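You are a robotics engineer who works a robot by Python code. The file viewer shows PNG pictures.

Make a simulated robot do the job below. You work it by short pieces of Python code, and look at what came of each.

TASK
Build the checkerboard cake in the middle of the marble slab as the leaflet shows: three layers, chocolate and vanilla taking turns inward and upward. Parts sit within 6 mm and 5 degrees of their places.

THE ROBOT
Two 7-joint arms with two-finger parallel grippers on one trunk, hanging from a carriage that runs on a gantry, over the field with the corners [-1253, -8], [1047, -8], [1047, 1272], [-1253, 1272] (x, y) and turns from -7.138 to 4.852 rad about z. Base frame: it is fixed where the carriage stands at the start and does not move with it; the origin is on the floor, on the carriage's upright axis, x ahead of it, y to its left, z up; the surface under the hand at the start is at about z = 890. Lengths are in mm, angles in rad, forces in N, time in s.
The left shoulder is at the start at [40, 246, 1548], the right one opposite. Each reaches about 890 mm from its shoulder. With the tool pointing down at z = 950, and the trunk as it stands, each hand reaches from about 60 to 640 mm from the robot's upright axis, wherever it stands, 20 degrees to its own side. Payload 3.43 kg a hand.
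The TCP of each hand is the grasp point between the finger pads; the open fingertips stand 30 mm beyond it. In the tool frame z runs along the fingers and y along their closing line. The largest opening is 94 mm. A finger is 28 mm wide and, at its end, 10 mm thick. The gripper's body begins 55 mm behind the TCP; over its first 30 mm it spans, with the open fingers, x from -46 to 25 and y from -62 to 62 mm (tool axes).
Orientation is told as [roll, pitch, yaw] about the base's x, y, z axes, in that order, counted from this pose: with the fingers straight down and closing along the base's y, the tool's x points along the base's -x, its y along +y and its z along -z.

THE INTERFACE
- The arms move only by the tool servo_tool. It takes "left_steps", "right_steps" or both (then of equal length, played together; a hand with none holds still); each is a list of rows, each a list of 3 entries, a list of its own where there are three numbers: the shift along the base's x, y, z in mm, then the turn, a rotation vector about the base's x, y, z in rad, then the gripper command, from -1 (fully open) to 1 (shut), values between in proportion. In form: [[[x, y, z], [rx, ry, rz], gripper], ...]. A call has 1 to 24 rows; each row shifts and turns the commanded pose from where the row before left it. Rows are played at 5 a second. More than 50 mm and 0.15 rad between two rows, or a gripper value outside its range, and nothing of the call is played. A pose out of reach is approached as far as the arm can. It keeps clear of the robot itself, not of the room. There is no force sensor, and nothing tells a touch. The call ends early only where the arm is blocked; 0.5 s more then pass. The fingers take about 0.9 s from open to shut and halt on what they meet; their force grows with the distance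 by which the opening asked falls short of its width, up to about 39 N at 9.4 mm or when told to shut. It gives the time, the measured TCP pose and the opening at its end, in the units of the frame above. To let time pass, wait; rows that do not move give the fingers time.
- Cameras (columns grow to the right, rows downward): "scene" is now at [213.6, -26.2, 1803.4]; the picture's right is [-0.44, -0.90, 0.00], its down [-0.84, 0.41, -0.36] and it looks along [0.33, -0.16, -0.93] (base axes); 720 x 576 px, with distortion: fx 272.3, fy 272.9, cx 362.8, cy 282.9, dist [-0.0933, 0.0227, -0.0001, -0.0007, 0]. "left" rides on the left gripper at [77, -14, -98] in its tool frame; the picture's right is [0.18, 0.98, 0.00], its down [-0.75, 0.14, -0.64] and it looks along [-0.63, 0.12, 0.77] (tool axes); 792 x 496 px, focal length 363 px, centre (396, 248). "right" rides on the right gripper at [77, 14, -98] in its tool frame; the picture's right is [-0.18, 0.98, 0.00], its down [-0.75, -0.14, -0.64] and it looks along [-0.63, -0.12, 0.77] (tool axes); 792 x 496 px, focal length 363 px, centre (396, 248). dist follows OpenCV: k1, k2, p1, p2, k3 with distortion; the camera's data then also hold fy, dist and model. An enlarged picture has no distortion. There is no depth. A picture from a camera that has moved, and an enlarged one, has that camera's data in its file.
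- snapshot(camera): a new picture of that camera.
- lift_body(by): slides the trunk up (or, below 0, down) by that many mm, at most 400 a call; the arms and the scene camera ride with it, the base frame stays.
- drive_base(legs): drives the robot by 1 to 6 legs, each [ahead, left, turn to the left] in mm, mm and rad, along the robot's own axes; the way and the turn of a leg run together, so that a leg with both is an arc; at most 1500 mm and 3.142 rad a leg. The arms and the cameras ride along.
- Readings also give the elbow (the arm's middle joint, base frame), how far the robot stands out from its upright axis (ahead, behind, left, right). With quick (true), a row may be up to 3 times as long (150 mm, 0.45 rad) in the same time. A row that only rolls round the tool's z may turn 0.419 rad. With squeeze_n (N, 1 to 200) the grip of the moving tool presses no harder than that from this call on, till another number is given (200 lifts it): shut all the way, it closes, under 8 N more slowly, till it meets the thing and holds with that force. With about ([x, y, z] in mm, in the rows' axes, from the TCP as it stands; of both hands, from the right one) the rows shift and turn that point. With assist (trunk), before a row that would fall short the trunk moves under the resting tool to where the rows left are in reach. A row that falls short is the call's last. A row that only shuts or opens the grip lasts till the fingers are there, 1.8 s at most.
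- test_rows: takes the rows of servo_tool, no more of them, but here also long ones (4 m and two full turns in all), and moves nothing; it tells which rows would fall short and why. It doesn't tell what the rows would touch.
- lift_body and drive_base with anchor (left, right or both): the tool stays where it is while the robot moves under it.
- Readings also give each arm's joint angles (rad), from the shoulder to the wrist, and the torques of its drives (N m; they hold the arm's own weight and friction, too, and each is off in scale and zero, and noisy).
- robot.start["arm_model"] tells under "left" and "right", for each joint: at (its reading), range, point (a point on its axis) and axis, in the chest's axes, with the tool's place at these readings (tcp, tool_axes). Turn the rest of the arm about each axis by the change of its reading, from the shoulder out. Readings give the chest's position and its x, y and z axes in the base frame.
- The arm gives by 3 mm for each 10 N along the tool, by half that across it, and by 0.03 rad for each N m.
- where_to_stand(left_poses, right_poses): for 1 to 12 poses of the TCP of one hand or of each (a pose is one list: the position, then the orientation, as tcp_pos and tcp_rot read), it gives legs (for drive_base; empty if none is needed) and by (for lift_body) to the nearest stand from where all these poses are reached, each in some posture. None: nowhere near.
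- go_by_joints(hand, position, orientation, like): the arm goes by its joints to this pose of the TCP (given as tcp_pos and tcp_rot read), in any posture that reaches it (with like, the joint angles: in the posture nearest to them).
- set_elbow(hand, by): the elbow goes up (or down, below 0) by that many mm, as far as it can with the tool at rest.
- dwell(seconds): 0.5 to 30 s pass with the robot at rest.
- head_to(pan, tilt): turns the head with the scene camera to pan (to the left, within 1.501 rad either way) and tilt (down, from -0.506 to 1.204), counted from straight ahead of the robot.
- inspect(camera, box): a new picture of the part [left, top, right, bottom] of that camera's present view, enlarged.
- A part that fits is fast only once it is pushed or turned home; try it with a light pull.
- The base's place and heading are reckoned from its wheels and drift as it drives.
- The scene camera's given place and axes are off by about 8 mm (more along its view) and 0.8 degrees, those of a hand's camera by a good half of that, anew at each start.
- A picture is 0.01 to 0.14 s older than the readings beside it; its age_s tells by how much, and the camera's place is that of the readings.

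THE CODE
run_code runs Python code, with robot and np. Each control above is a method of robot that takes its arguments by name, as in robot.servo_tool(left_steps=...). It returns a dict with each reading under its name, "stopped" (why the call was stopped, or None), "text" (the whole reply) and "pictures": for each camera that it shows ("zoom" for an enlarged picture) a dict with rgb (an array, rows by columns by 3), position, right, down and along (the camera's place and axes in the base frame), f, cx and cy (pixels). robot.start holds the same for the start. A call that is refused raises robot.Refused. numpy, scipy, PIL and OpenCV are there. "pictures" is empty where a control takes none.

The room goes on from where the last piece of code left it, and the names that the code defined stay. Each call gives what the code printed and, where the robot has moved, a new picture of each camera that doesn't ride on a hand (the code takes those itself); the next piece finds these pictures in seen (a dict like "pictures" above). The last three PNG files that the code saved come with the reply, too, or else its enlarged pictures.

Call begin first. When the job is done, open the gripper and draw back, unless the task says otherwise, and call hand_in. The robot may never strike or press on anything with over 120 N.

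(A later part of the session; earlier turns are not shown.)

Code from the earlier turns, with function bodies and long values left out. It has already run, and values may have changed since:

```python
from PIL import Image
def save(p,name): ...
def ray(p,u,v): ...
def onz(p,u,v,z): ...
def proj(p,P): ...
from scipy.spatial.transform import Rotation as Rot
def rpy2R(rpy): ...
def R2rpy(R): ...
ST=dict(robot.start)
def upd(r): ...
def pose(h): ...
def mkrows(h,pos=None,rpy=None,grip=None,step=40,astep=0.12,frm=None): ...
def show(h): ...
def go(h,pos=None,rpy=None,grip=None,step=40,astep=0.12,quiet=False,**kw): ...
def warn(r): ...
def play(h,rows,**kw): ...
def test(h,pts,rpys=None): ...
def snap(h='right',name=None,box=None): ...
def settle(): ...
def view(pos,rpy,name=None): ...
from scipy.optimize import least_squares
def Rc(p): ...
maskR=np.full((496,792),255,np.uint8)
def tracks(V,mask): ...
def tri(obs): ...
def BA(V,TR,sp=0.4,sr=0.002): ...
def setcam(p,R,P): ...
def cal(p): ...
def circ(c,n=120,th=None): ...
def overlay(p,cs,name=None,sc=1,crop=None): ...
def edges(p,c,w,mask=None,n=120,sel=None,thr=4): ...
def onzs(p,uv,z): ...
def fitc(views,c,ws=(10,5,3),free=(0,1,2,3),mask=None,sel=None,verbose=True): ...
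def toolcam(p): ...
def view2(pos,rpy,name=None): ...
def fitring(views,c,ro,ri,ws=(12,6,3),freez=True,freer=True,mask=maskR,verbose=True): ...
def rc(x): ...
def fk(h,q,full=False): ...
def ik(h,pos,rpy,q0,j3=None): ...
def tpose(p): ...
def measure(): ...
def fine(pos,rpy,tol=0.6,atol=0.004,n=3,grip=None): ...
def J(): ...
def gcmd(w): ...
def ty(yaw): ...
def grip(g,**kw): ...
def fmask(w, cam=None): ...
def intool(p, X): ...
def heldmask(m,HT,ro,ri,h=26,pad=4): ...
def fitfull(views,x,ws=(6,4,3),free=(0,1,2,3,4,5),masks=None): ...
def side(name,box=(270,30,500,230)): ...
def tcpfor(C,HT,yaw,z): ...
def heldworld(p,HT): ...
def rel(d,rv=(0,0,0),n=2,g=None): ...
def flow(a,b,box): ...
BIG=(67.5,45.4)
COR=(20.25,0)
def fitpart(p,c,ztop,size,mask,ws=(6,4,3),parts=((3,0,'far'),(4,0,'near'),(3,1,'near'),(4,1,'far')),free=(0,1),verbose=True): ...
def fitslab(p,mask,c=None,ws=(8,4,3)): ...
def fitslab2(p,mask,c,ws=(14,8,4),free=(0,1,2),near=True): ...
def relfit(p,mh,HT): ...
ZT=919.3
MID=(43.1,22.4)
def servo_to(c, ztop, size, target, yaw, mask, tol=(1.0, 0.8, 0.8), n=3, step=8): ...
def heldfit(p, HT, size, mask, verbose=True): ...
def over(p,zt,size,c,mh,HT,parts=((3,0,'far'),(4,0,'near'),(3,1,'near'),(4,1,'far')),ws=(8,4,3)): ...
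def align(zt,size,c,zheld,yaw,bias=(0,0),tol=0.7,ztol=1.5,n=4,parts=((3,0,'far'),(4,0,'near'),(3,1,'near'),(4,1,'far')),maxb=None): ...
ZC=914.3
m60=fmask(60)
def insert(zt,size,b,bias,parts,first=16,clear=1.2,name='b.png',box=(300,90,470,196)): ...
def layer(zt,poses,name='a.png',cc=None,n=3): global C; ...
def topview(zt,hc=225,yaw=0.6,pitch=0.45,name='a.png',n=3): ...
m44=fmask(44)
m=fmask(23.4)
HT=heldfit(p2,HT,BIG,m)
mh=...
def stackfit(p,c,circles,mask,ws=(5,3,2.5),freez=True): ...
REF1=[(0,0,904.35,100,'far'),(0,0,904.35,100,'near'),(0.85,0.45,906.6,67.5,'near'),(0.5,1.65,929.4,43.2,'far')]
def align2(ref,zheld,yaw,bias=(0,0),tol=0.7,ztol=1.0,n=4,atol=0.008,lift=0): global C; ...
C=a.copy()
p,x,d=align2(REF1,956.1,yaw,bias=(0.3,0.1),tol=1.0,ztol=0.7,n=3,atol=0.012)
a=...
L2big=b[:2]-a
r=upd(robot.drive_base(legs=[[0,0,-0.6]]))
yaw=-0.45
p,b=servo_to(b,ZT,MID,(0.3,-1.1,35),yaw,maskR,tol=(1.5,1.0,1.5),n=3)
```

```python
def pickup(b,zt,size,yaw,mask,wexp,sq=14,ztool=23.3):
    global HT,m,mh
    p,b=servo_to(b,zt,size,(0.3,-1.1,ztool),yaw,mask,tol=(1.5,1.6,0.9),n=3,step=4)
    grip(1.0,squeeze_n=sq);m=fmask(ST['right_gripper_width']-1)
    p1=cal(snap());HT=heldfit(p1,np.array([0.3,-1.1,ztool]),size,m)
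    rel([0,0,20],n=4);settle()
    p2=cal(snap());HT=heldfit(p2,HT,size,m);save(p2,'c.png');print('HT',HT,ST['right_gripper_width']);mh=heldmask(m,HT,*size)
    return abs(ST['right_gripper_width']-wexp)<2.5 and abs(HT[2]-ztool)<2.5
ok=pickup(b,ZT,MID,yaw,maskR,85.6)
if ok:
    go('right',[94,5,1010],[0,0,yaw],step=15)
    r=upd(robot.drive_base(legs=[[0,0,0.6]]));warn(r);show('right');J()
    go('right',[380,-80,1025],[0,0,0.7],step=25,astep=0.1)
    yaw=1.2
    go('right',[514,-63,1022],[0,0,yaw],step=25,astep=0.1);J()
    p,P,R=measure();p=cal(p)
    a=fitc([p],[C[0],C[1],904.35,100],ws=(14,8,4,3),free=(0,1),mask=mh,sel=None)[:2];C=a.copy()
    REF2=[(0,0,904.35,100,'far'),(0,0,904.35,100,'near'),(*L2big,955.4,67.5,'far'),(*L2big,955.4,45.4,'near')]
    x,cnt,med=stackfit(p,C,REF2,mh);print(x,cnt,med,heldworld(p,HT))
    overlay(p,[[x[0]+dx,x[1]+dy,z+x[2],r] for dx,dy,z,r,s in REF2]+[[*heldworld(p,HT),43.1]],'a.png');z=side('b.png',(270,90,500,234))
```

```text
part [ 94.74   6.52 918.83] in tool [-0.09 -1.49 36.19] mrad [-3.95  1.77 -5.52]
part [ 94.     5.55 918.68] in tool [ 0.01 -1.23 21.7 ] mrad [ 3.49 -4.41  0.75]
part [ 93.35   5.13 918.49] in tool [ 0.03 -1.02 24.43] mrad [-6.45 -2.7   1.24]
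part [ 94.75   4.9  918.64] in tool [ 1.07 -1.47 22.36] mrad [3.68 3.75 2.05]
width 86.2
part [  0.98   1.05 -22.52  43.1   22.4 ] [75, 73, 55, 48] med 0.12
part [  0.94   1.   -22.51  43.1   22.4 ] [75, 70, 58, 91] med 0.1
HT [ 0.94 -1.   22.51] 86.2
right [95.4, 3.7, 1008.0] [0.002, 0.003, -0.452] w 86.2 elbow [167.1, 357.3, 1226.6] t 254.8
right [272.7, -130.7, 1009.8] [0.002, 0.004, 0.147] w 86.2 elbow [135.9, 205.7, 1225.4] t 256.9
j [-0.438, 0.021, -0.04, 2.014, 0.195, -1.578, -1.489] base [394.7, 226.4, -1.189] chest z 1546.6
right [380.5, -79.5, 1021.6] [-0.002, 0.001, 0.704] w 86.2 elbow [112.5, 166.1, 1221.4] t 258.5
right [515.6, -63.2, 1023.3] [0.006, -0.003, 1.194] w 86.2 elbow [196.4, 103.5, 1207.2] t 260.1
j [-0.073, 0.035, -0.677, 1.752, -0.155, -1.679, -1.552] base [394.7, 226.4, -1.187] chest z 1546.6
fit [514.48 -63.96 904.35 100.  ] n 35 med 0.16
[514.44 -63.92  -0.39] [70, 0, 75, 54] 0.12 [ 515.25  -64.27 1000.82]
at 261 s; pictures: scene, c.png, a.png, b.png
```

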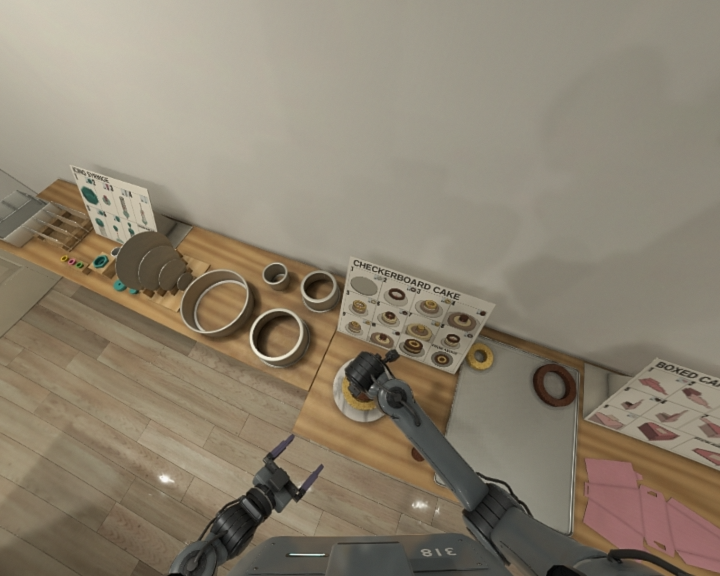

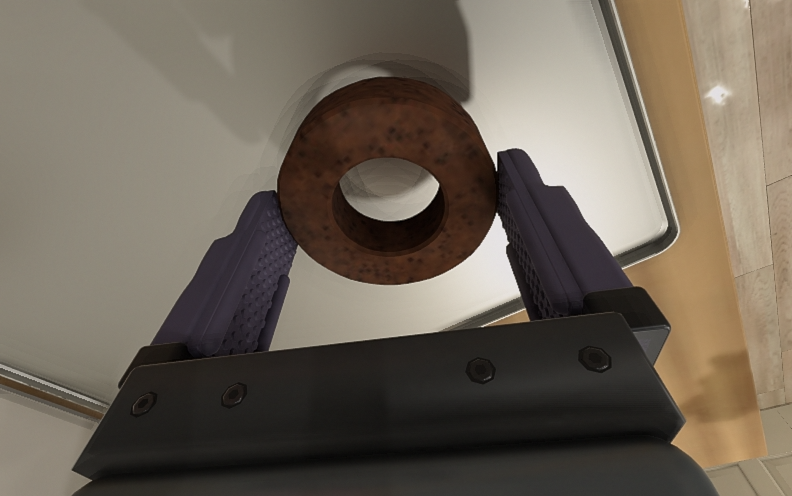

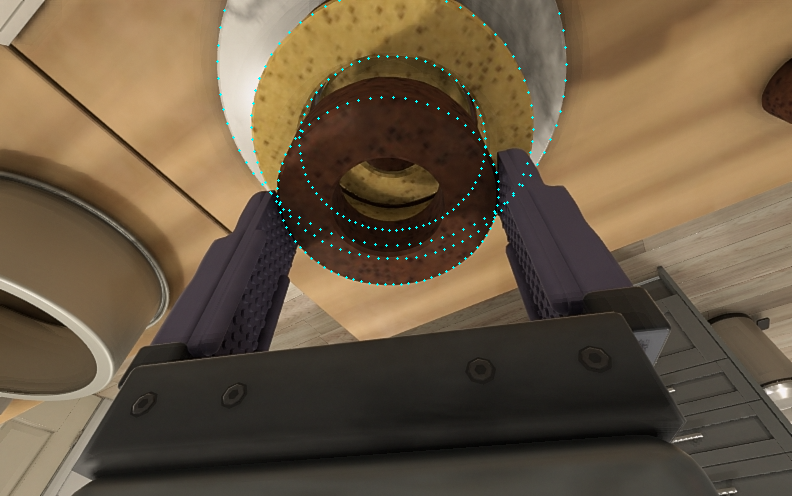

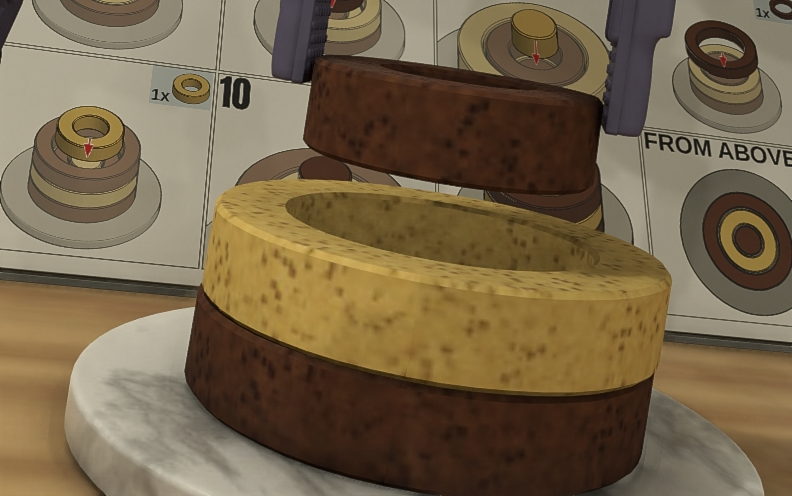

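```python
def lower_in(ref,zt,bias,yaw,clear=1.2):
    zc=zt+1.6+(30.6-HT[2])+clear
    p,x,d=align2(ref,zt+29,yaw,bias=bias,tol=0.8,ztol=1.5,n=4,atol=0.01)
    if d is None or np.linalg.norm(d[:2])>1.3: return p,x,None
    for zz in(zt+22,zt+15.5):
        rel([d[0],d[1],d[2]+zz-(zt+29 if zz>zt+20 else zt+22)],n=3)
        p,x,d=align2(ref,zz,yaw,bias=bias,tol=1.5,ztol=2.5,n=1,atol=0.02)
        if d is None: return p,x,None
    p,x,d=align2(ref,zc,yaw,bias=bias,tol=1.2,ztol=0.9,n=3,atol=0.02)
    return p,x,d
p,x,d=lower_in(REF2,955.4,(-0.1,0.2),yaw)
overlay(p,[[x[0]+dx,x[1]+dy,z+x[2],r] for dx,dy,z,r,s in REF2]+[[*heldworld(p,HT),43.1]],'a.png');z=side('b.png',(300,110,470,216))
```

```text
ref [514.42 -63.86  -0.37] [70, 0, 75, 54] 0.11 held [ 515.16  -64.17 1000.82] d [ -0.84   0.52 -16.79] mrad [-4.25  1.53  7.33]
ref [512.63 -63.26  -0.01] [68, 0, 72, 6] 0.1 held [512.87 -62.74 983.43] d [-0.34 -0.32  0.96] mrad [-3.87 -0.11 -1.71]
ref [513.6  -64.05  -0.05] [68, 0, 77, 0] 0.12 held [511.89 -64.11 978.39] d [ 1.61  0.26 -1.04] mrad [-4.75 -2.55  0.03]
ref [514.05 -64.22  -1.26] [68, 0, 82, 0] 0.1 held [513.87 -63.57 975.96] d [ 0.08 -0.45  0.18] mrad [ 3.81  3.1  -1.41]
ref [512.8  -63.36   0.62] [68, 0, 133, 0] 0.13 held [513.27 -62.63 970.95] d [-0.57 -0.53  0.57] mrad [ 3.05  1.64 -0.28]
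ref [512.8  -63.4    0.59] [68, 0, 132, 0] 0.14 held [513.28 -62.63 970.95] d [-0.58 -0.58 -4.08] mrad [ 3.02  1.73 -0.29]
ref [513.2  -62.67   0.08] [68, 0, 128, 0] 0.13 held [511.72 -62.49 967.14] d [ 1.38  0.02 -0.77] mrad [ 4.52  1.45 -0.69]
ref [513.74 -62.77   0.21] [68, 0, 127, 1] 0.14 held [514.58 -62.92 966.17] d [-0.95  0.35  0.33] mrad [-5.01 -1.12 -1.16]
at 269 s; pictures: scene, a.png, b.png
```

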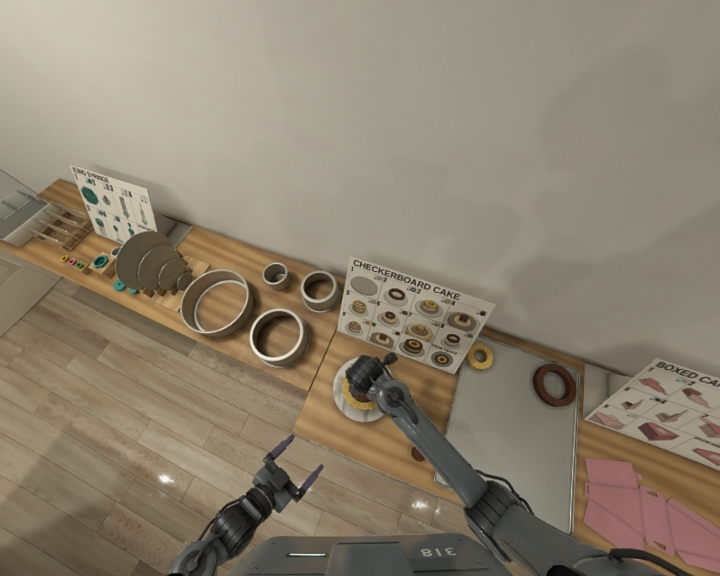

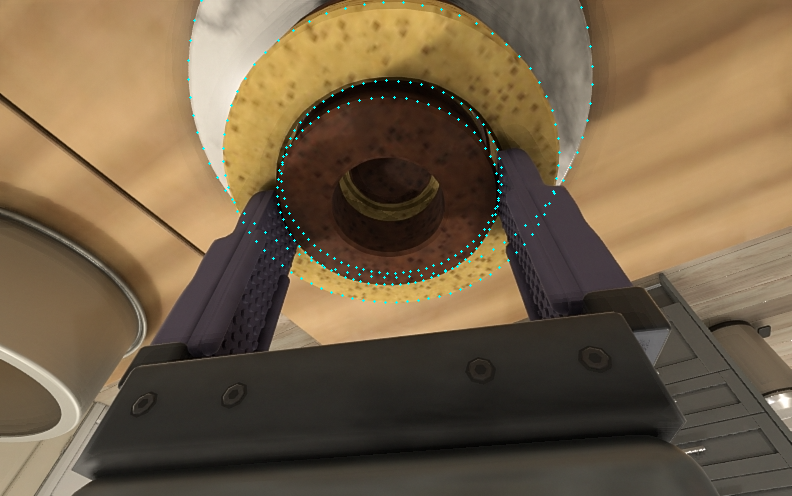

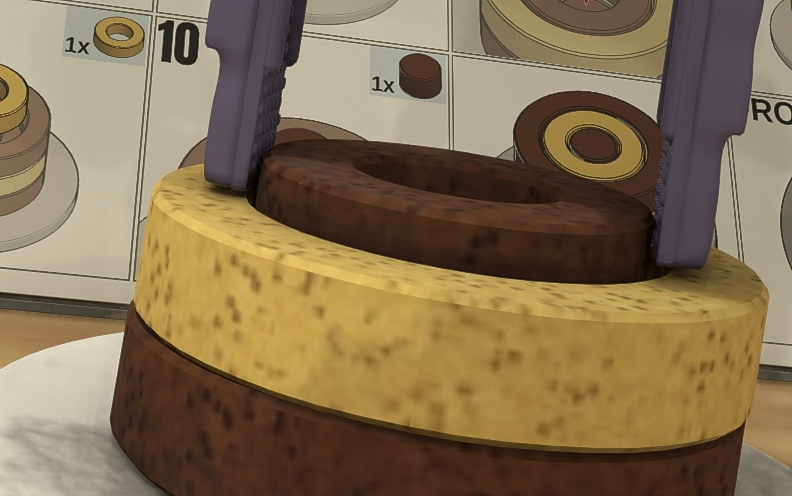

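```python
grip(-1.0);z=side('c.png',(300,110,470,216))
rel([0,0,40],n=5)
go('right',[510,-60,1040],[0,0,0.8],grip=-1,squeeze_n=200)
p,z,a,b=topview(955.4,hc=205)
c=fitc([z],[a[0],a[1]+0.5,955.4,43.3],ws=(10,6,4),free=(0,1,3));c2=fitc([z],[c[0],c[1],955.4,22.4],ws=(4,3),free=(0,1,3))
print(c[:2]-a,c2[:2]-a)
im=overlay(z,[b,c,c2],None,2);Image.fromarray(np.clip(im*1.4,0,255).astype(np.uint8)).save('b.png')
```

```text
width 94.1
right [509.5, -58.6, 1041.2] [0.002, 0.002, 0.803] w 94.1 elbow [183.8, 100.5, 1207.8] t 272.7
right [550.4, -62.4, 1036.4] [-0.001, 0.453, 0.602] w 94.1 elbow [260.3, -3.8, 1233.4] t 274.2
j [0.337, 0.007, -1.23, 1.47, 0.138, -1.958, -0.777] base [394.7, 226.4, -1.187] chest z 1548.4
cam [ 516.96  -63.94 1161.16]
fit [514.47 -63.34 904.35 100.  ] n 86 med 0.34
fit [514.08 -62.49 955.4   67.81] n 106 med 0.13
big [-0.39  0.85]
fit [515.79 -63.07 955.4   44.08] n 108 med 0.2
fit [515.19 -62.95 955.4   22.56] n 120 med 0.05
[1.33 0.27] [0.73 0.4 ]
at 275 s; pictures: scene, c.png, b.png
```

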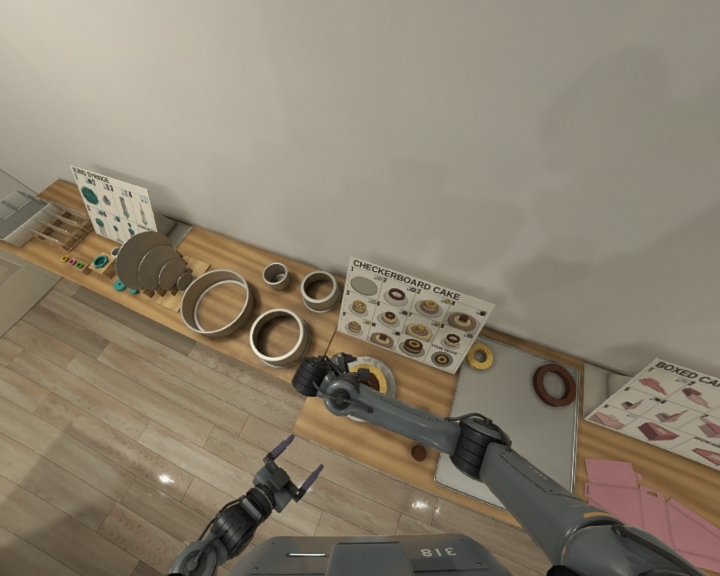

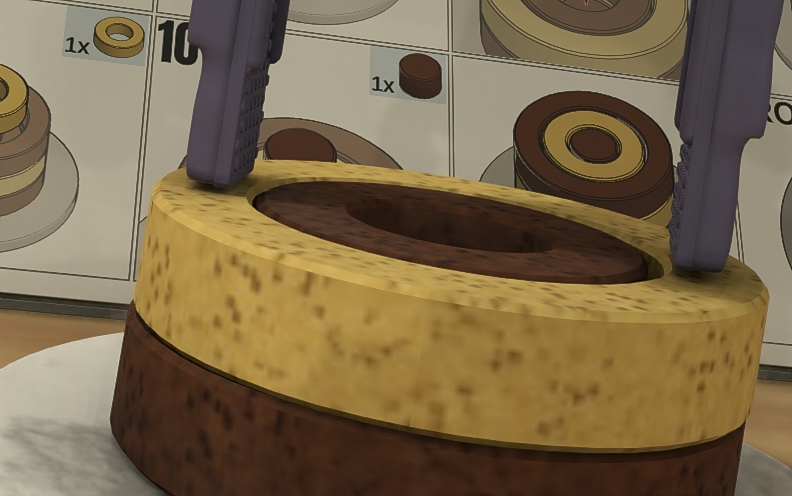

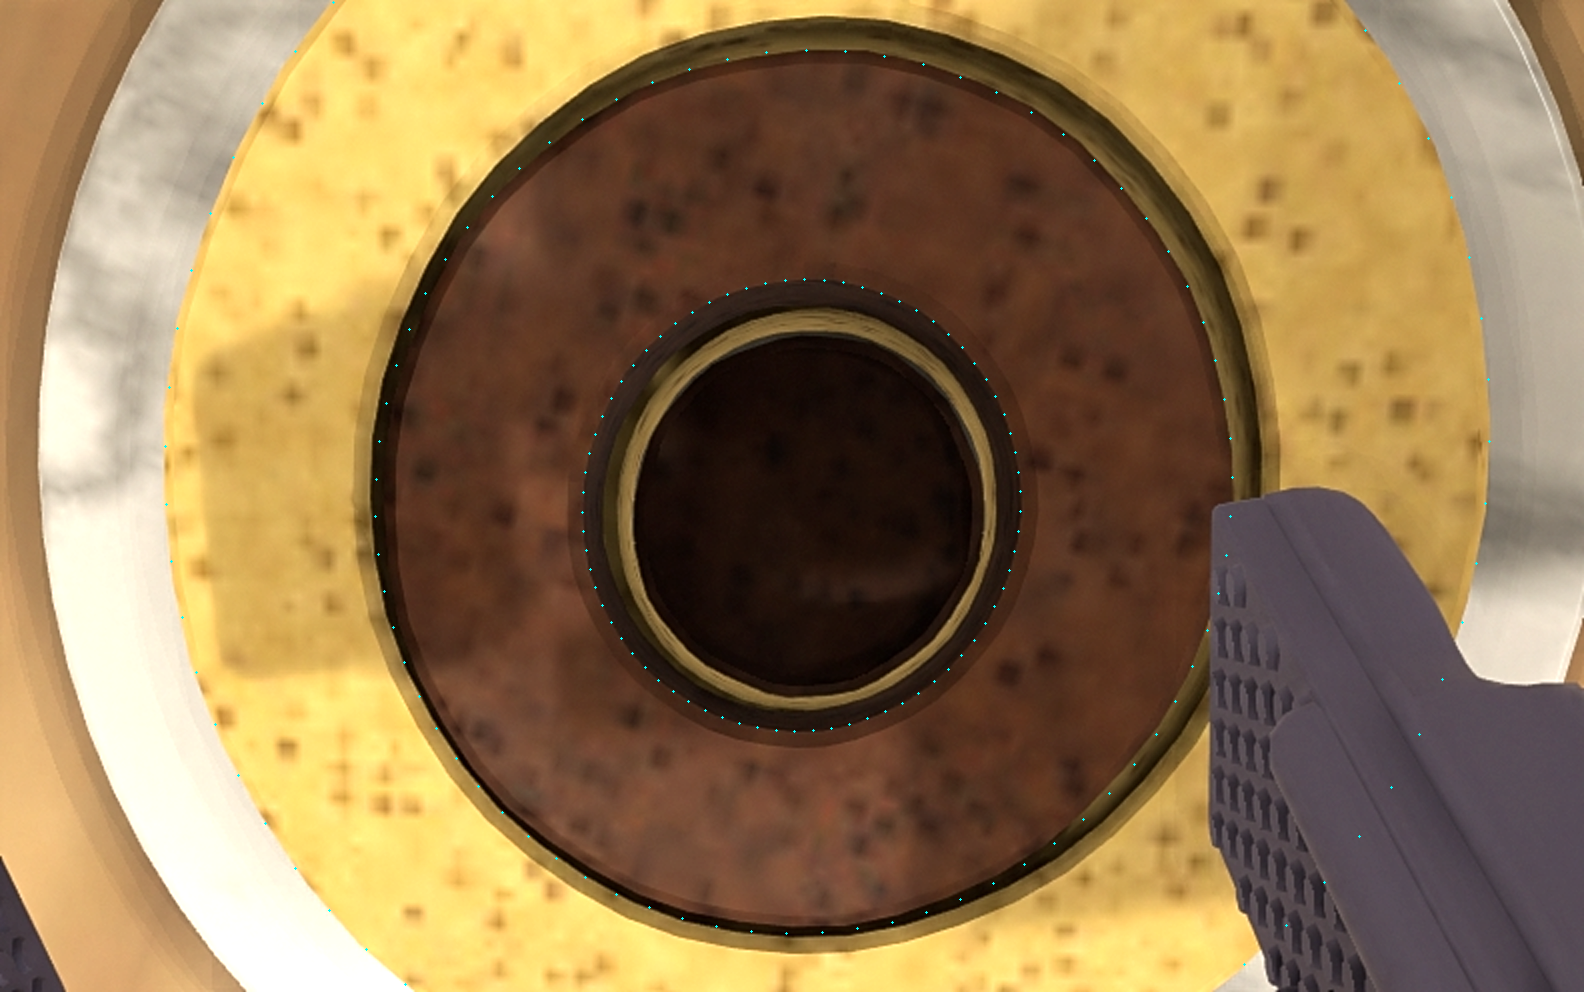

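```python
L2mid=c2[:2]-a;L2big=(L2big+b[:2]-a)/2
go('right',[450,-60,1035],[0,0,0.6],step=30,astep=0.1)
yaw=0.6
go('right',[330,-40,1010],[0,0,yaw],grip=gcmd(60));go('right',[300,-28,975],[0,0,yaw],step=15);J()
p,P,R=measure();p=cal(p);show('right')
b=fitpart(p,[300.5,-28.5],ZC,COR,m60,ws=(14,8,4,3));overlay(p,[b[:4]],'a.png')
p,b=servo_to(b,ZC,COR,(0.3,-1.1,36),yaw,m60,tol=(1.5,1.5,2),n=2);J()
ok=pickup(b,ZC,COR,yaw,m60,39.9,sq=12)
if ok:
    go('right',[320,-45,1020],[0,0,yaw],step=20)
    yaw=1.2
    go('right',[514,-63,1020],[0,0,yaw],step=25,astep=0.1);J()
    p,P,R=measure();p=cal(p)
    REF2b=[(0,0,904.35,100,'far'),(*L2big,955.4,67.5,'far'),(*L2mid,955.4,22.4,'near')]
    x,cnt,med=stackfit(p,C,REF2b,mh,ws=(8,5,3));print(x,cnt,med,heldworld(p,HT))
    overlay(p,[[x[0]+dx,x[1]+dy,z+x[2],r] for dx,dy,z,r,s in REF2b]+[[*heldworld(p,HT),20.25]],'a.png');z=side('b.png',(300,110,470,216))
```

```text
right [448.3, -57.3, 1034.6] [-0.003, 0.0, 0.599] w 94.1 elbow [130.8, 119.8, 1215.3] t 276.1
right [332.7, -39.8, 1010.7] [-0.005, -0.002, 0.599] w 60.1 elbow [70.8, 208.9, 1248.6] t 277.3
right [297.8, -30.0, 973.7] [0.005, 0.001, 0.598] w 60.1 elbow [70.2, 235.8, 1261.1] t 278.4
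j [-0.621, 0.194, -0.284, 2.042, 0.089, -1.4, -1.534] base [394.7, 226.4, -1.187] chest z 1548.4
right [298.0, -29.8, 974.0] [0.005, 0.001, 0.598] w 60.1 elbow [72.1, 235.0, 1258.4] t 278.9
part [300.53 -29.63 914.3   20.25   0.  ] [104, 59] med 0.12
part [300.42 -29.59 914.38] in tool [-2.   -1.77 60.26] mrad [-3.93 -6.44  2.37]
part [299.28 -29.72 914.07] in tool [ 1.07 -0.68 35.36] mrad [1.39 5.32 2.26]
j [-0.607, 0.173, -0.279, 1.962, 0.073, -1.328, -1.532] base [394.7, 226.4, -1.187] chest z 1548.4
part [299.21 -29.71 914.09] in tool [ 0.98 -0.6  35.43] mrad [1.61 5.3  2.16]
part [300.92 -28.42 914.5 ] in tool [ 0.01 -1.05 24.53] mrad [-4.65 -5.59  0.29]
part [301.33 -29.22 914.82] in tool [-0.18 -1.34 23.84] mrad [ 1.19  5.63 -8.59]
width 40.2
part [  0.12   1.08 -23.43  20.25   0.  ] [51, 48] med 0.16
part [  0.53   1.07 -23.27  20.25   0.  ] [50, 56] med 0.13
HT [ 0.53 -1.07 23.27] 40.2
right [319.2, -43.7, 1021.8] [0.003, 0.003, 0.599] w 40.2 elbow [71.2, 215.4, 1252.2] t 290.0
right [512.9, -63.4, 1020.7] [-0.004, 0.004, 1.196] w 40.2 elbow [193.5, 101.0, 1205.4] t 292.1
j [-0.072, 0.047, -0.691, 1.751, -0.127, -1.663, -1.566] base [394.7, 226.4, -1.187] chest z 1548.2
[513.82 -64.86   0.06] [96, 127, 71] 0.14 [514.26 -65.54 997.79]
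at 293 s; pictures: scene, c.png, a.png, b.png
```

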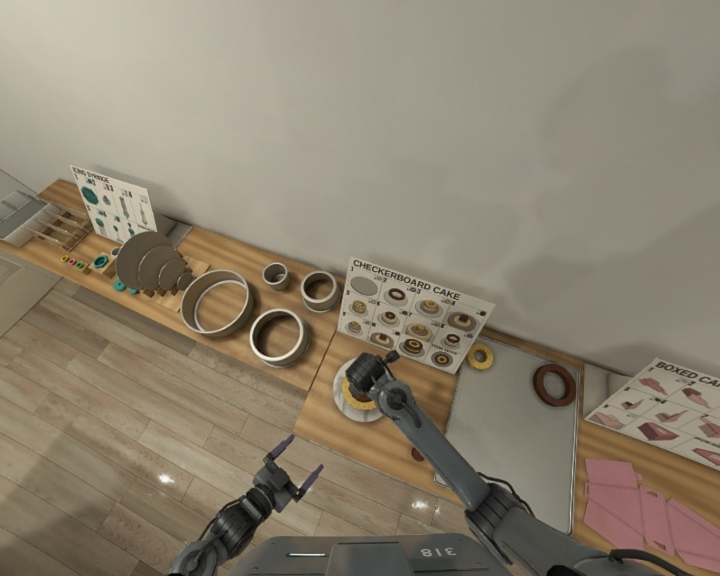

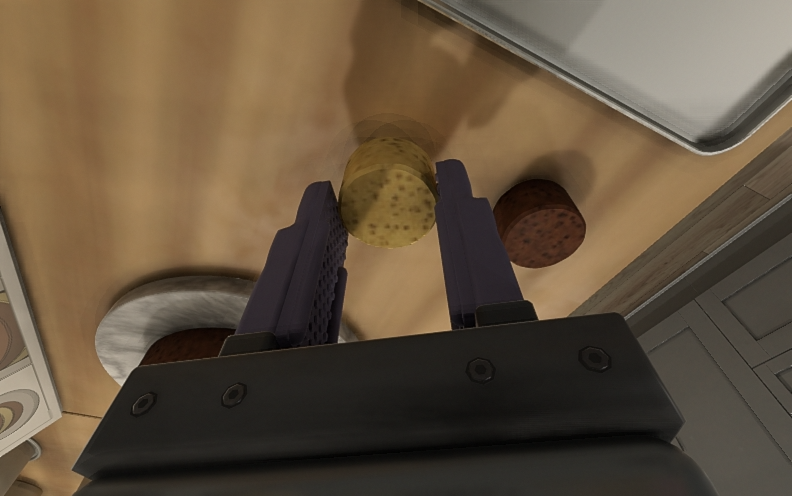

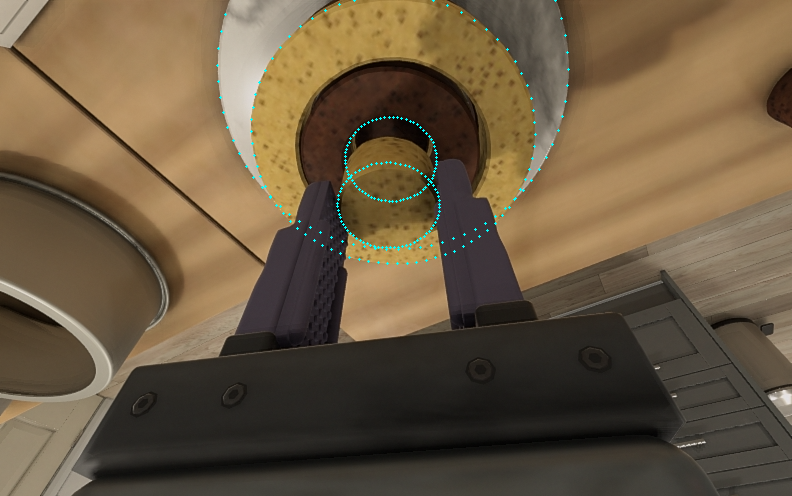

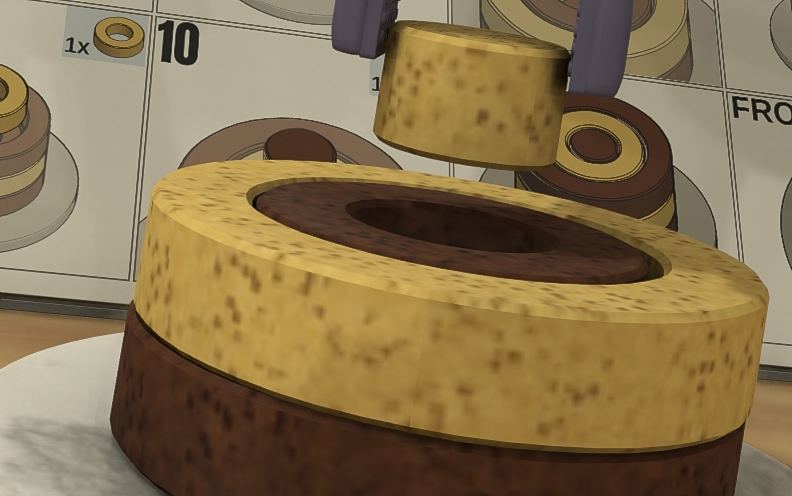

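```python
REF2b=REF2b[:2]
p,x,d=lower_in(REF2b,955.4,tuple(L2mid*0.7),yaw)
z=side('c.png',(300,110,470,216))
if d is not None and np.linalg.norm(d[:2])<1.6 and d[2]>-1.5:
    grip(gcmd(52));rel([0,0,40],n=5);z=side('a.png',(300,100,470,206))
    go('right',[510,-60,1040],[0,0,0.8],grip=-1,squeeze_n=200)
    p,z,a,b=topview(955.4,hc=205)
    c=fitc([z],[*(a+L2mid),955.4,22.4],ws=(3,3),free=(0,1,3));c2=fitc([z],[c[0],c[1],955.4,20.1],ws=(8,5,3),free=(0,1,3))
    print(c[:2]-a,c2[:2]-a)
    im=overlay(z,[b,c,c2],None,2);Image.fromarray(np.clip(im*1.2,0,255).astype(np.uint8)).save('b.png')
```

```text
ref [513.82 -64.92   0.08] [96, 127] 0.13 held [514.16 -65.55 997.79] d [  0.17   0.9  -13.31] mrad [4.43 3.71 4.6 ]
ref [513.95 -63.23  -0.1 ] [97, 127] 0.13 held [515.16 -63.06 982.88] d [-0.7   0.12  1.42] mrad [-2.12  0.38  0.12]
ref [514.58 -63.68  -0.04] [94, 126] 0.13 held [515.63 -63.57 977.11] d [-0.54  0.16  0.25] mrad [-3.69  1.05 -0.07]
ref [513.14 -63.07  -0.12] [86, 127] 0.15 held [514.28 -62.47 970.55] d [-0.63 -0.31  0.23] mrad [-2.3  -0.65  0.88]
ref [513.17 -63.1   -0.11] [87, 127] 0.14 held [514.28 -62.46 970.56] d [-0.6  -0.37 -5.13] mrad [-2.43 -0.67  0.88]
ref [514.46 -63.02  -0.32] [101, 126] 0.14 held [514.17 -61.75 965.31] d [ 0.8  -0.99 -0.09] mrad [-1.38 -0.28 -0.  ]
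ref [514.48 -63.24  -0.32] [106, 124] 0.14 held [515.02 -63.89 964.25] d [-0.03  0.93  0.96] mrad [-1.58  0.57 -0.79]
ref [514.75 -63.08   0.77] [96, 126] 0.14 held [515.85 -62.4  966.32] d [-0.59 -0.4  -0.02] mrad [-1.5  -0.04 -0.77]
width 51.9
right [510.1, -59.7, 1038.9] [0.004, 0.003, 0.801] w 93.7 elbow [181.0, 90.7, 1206.6] t 304.5
right [548.2, -58.7, 1037.3] [-0.006, 0.451, 0.597] w 93.7 elbow [256.3, -3.8, 1230.1] t 306.0
j [0.34, 0.017, -1.253, 1.485, 0.185, -1.962, -0.799] base [394.7, 226.4, -1.187] chest z 1548.3
cam [ 512.36  -60.33 1160.65]
fit [513.03 -62.63 904.35 100.  ] n 88 med 0.2
fit [512.85 -61.89 955.4   67.66] n 106 med 0.12
big [-0.18  0.74]
fit [513.94 -62.34 955.4   22.52] n 87 med 0.06
fit [514.92 -62.   955.4   20.66] n 102 med 0.13
[0.91 0.29] [1.88 0.63]
at 306 s; pictures: scene, c.png, a.png, b.png
```

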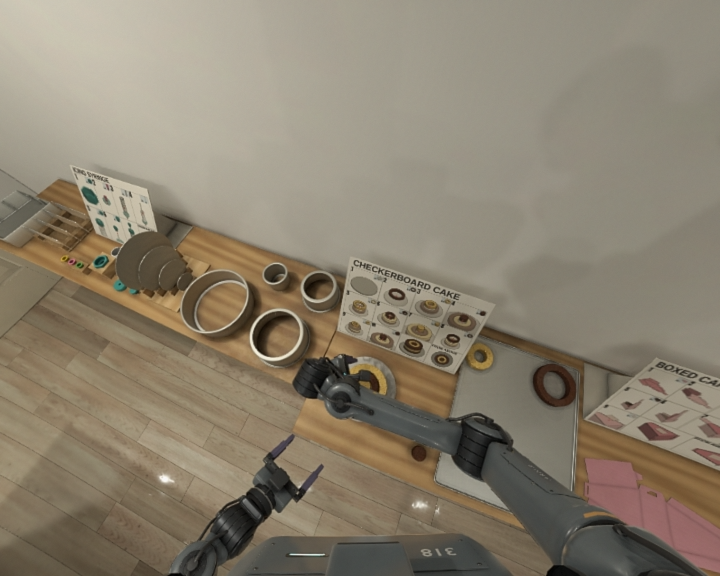

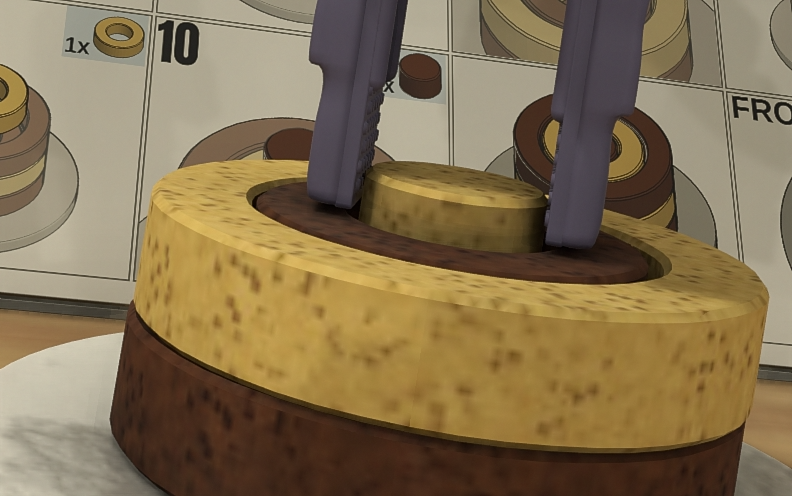

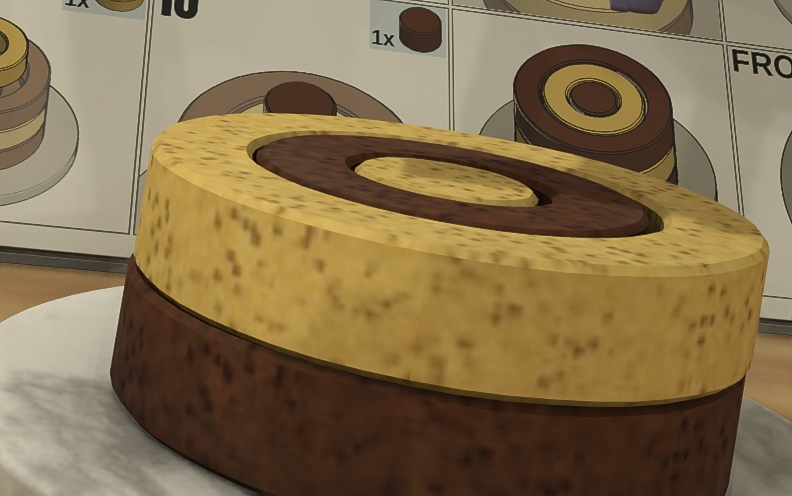

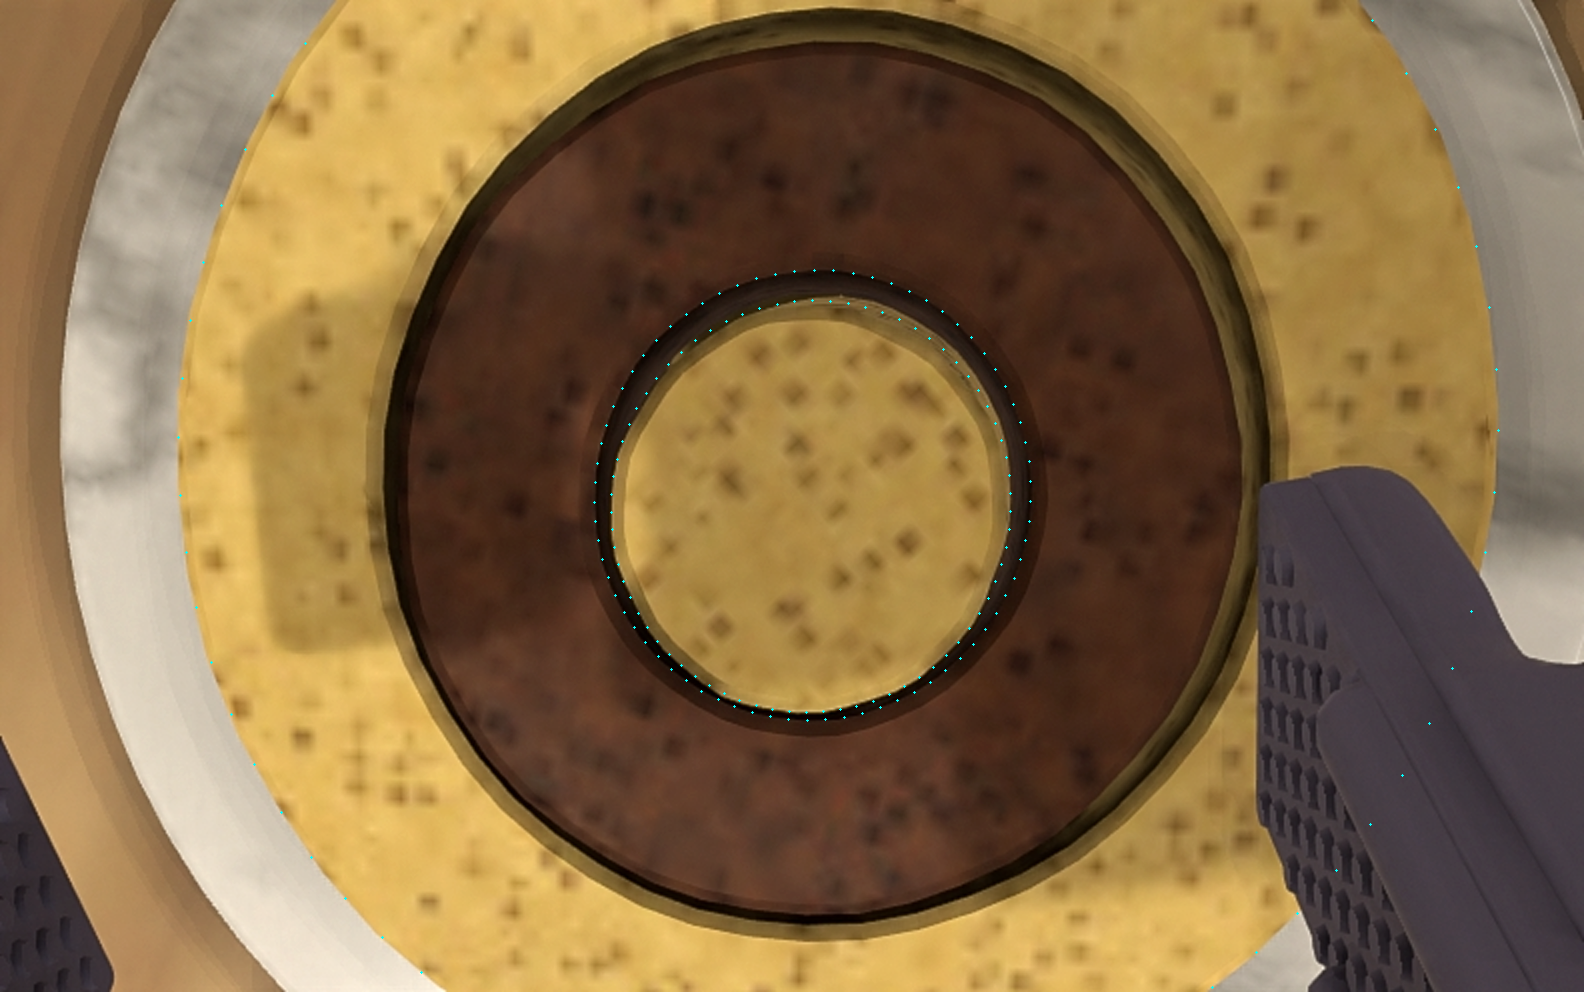

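```python
L2core=c2[:2]-a
go('right',[450,-60,1035],[0,0,0.6],step=30,astep=0.1)
go('right',[260,-110,1010],[0,0,0.1],grip=gcmd(44));go('right',[100,-190,1000],[0,0,-0.5])
yaw=-0.8;c=np.array([-74,-286.5]);G=c+56.5*ty(yaw)
go('right',[G[0],G[1],980],[0,0,yaw],step=25);J()
p,P,R=measure();p=cal(p);show('right')
b=fitpart(p,c,ZT,BIG,m44,ws=(16,10,5,3))
overlay(p,rc(b),'a.png');print(test('right',[[G[0],G[1],930]]))
```

```text
right [452.6, -59.1, 1036.7] [0.001, -0.001, 0.601] w 93.7 elbow [138.1, 115.6, 1210.6] t 307.9
right [257.2, -110.9, 1006.5] [-0.002, -0.003, 0.102] w 44.5 elbow [135.2, 224.5, 1238.2] t 309.5
right [99.6, -194.4, 1001.6] [0.006, 0.0, -0.504] w 44.5 elbow [189.1, 148.4, 1212.2] t 311.1
right [-34.2, -247.1, 978.0] [-0.003, 0.006, -0.798] w 44.5 elbow [162.2, 51.6, 1214.8] t 312.7
j [0.051, 0.051, 0.883, 1.466, 0.391, -1.534, -1.667] base [394.7, 226.4, -1.187] chest z 1548.0
right [-33.7, -246.8, 977.9] [-0.005, 0.007, -0.796] w 44.5 elbow [162.2, 51.6, 1214.8] t 313.2
part [ -72.65 -284.99  919.3    67.5    45.4 ] [96, 63, 51, 73] med 0.36
every row is in reach
at 313 s; pictures: scene, a.png
```

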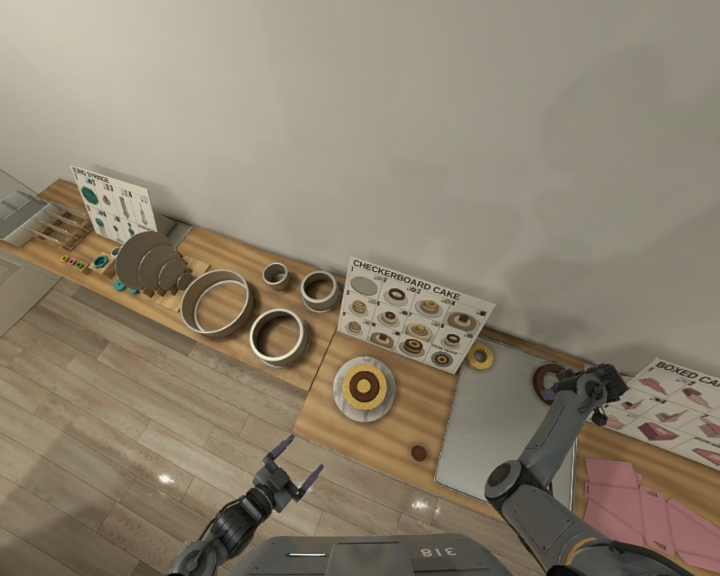

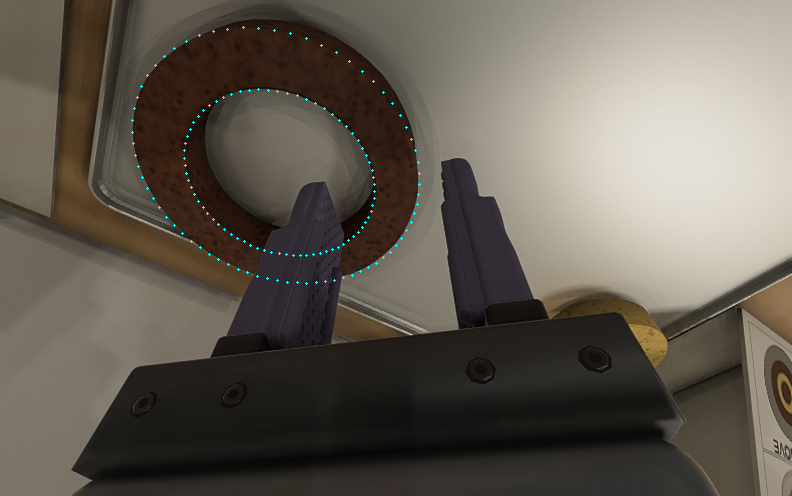

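```python
p,b=servo_to(b,ZT,BIG,(0.2,-56.5,36),yaw,m44,tol=(2,2,3),n=1)
p,b=servo_to(b,ZT,BIG,(0.2,-56.5,12),yaw,m44,tol=(1.5,1.2,1.2),n=3,step=6)
grip(1.0,squeeze_n=14);m=fmask(23.4)
p1=cal(snap());HT=heldfit(p1,np.array([0.2,-56.6,12]),BIG,m)
rel([0,0,25],n=4);settle()
p2=cal(snap());HT=heldfit(p2,HT,BIG,m);save(p2,'c.png');print(HT)
if 21<ST['right_gripper_width']<26 and abs(HT[2]-12)<2.5:
    go('right',[-25,-235,1005],[0,0,yaw],step=20)
    go('right',[100,-130,1010],[0,0,-0.4],step=30)
    go('right',[250,-70,1020],[0,0,0.2],step=30)
    go('right',[400,-40,1025],[0,0,0.8],step=30)
    yaw=0.9
    go('right',tcpfor(C,HT,yaw,1020),[0,0,yaw],step=30);J()
    p,P,R=measure();p=cal(p);mh=heldmask(m,HT,*BIG)
    REF3=[(0,0,904.35,100,'far'),(0,0,904.35,100,'near'),(0.85,0.45,906.6,67.5,'near'),(*L2core,955.4,20.3,'far')]
    x,cnt,med=stackfit(p,C,REF3,mh,ws=(8,5,3));print(x,cnt,med,heldworld(p,HT))
    overlay(p,[[x[0]+dx,x[1]+dy,z+x[2],r] for dx,dy,z,r,s in REF3],'a.png')
```

```text
part [ -73.09 -285.71  917.56] in tool [ -0.32 -55.88  60.62] mrad [-2.74 -8.36 -3.62]
part [ -73.41 -284.98  917.83] in tool [ -1.12 -57.56  35.55] mrad [-0.12  0.33  1.52]
part [ -73.43 -285.05  917.78] in tool [ -1.18 -57.63  35.58] mrad [-0.27  0.34  1.57]
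part [ -74.5  -286.5   918.45] in tool [ -0.02 -57.67  14.15] mrad [0.97 3.65 0.6 ]
part [ -73.3  -285.9   918.42] in tool [  0.18 -55.9   11.46] mrad [1.71 3.1  1.26]
width 23.3
part [  0.26  56.49 -11.52  67.5   45.4 ] [68, 39, 42, 57] med 0.12
part [  0.32  56.46 -11.41  67.5   45.4 ] [68, 37, 43, 57] med 0.1
[  0.32 -56.46  11.41]
right [-22.6, -233.5, 1003.8] [0.0, -0.002, -0.8] w 23.3 elbow [163.1, 70.0, 1210.7] t 324.7
right [98.7, -132.7, 1011.9] [-0.006, 0.002, -0.403] w 23.3 elbow [200.7, 204.2, 1225.5] t 326.7
right [249.5, -70.3, 1016.7] [0.006, 0.007, 0.204] w 23.3 elbow [101.5, 247.8, 1253.8] t 328.3
right [403.1, -40.2, 1024.8] [-0.001, -0.004, 0.796] w 23.3 elbow [88.1, 141.6, 1224.5] t 330.1
right [469.9, -29.4, 1022.6] [-0.002, 0.003, 0.902] w 23.3 elbow [134.9, 107.2, 1210.5] t 331.1
j [-0.141, 0.204, -0.846, 1.906, 0.276, -1.662, -1.499] base [394.7, 226.4, -1.187] chest z 1546.5
[513.88 -64.4    0.48] [48, 7, 64, 88] 0.21 [ 512.05  -63.63 1011.04]
at 332 s; pictures: scene, c.png, a.png
```

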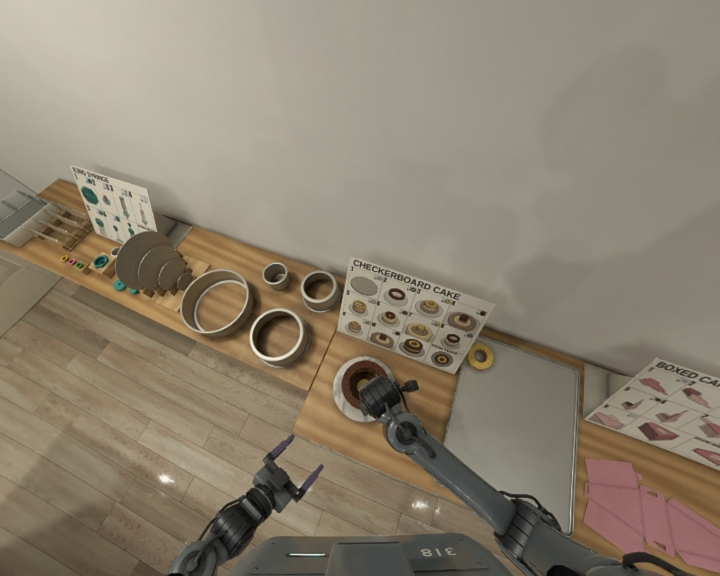

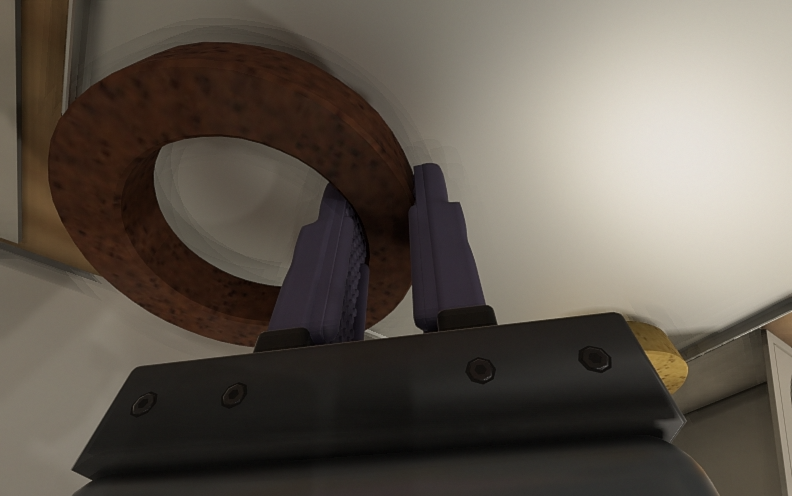

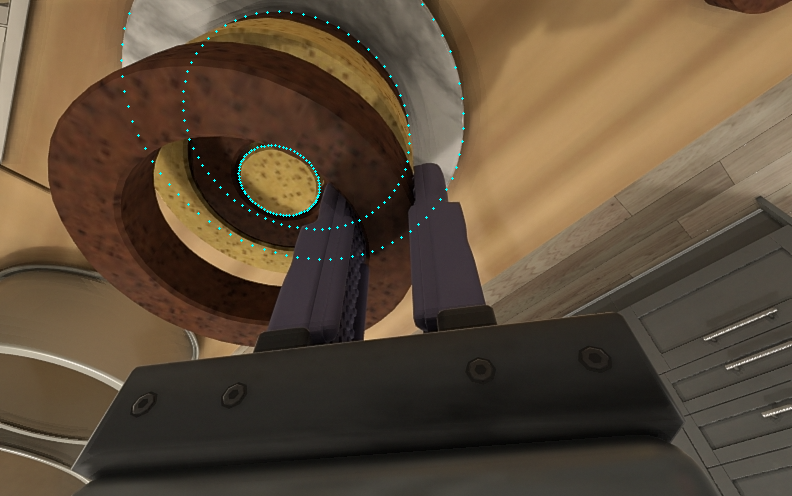

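```python
rel([1.5,-0.5,-18],n=4)
p,x,d=align2(REF3,984.5,yaw,bias=(0.0,0.0))
if d is not None:
    p,x,d=align2(REF3,982.1,yaw,bias=(0.0,0.0),tol=1.0,ztol=0.7,n=3,atol=0.012)
z=side('b.png',(270,75,500,219))
if d is not None and np.linalg.norm(d[:2])<1.2 and d[2]>-1.5:
    grip(gcmd(40)); z=side('c.png',(270,75,500,219))
    rel([0,0,40],n=5)
    go('right',[490,-45,1050],[0,0,0.8],grip=-1,squeeze_n=200)
    p,z,a,b=topview(981.4,hc=195,yaw=0.8,pitch=0.42);overlay(p,[[a[0],a[1],904.35,100],b],'a.png')
```

```text
ref [514.25 -63.39   0.67] [47, 5, 63, 89] 0.15 held [513.87 -61.14 992.99] d [ 0.39 -2.25 -7.82] mrad [ 2.37  1.4  -0.14]
ref [513.74 -63.56   0.4 ] [41, 4, 67, 81] 0.16 held [513.72 -64.15 984.14] d [0.02 0.58 0.76] mrad [ 3.26  0.07 -0.05]
ref [513.75 -63.53   0.44] [41, 4, 67, 81] 0.16 held [513.72 -64.04 984.14] d [ 0.03  0.51 -1.6 ] mrad [ 3.19  0.04 -0.02]
ref [514.05 -63.71   0.69] [41, 4, 67, 81] 0.14 held [514.02 -64.32 982.62] d [0.03 0.61 0.17] mrad [-6.81 -3.71  0.6 ]
width 39.8
right [492.3, -44.5, 1051.3] [-0.002, 0.001, 0.798] w 94.1 elbow [159.4, 91.0, 1207.5] t 339.5
right [547.3, -56.0, 1054.7] [-0.008, 0.417, 0.803] w 94.1 elbow [241.8, -17.6, 1230.9] t 341.0
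j [0.36, 0.072, -1.312, 1.606, 0.211, -1.953, -0.965] base [394.7, 226.4, -1.187] chest z 1546.5
cam [ 511.75  -64.81 1177.15]
fit [513.51 -62.43 904.35 100.  ] n 88 med 0.0
fit [513.26 -63.   981.4   67.43] n 90 med 0.11
big [-0.25 -0.57]
at 341 s; pictures: scene, b.png, c.png, a.png
```

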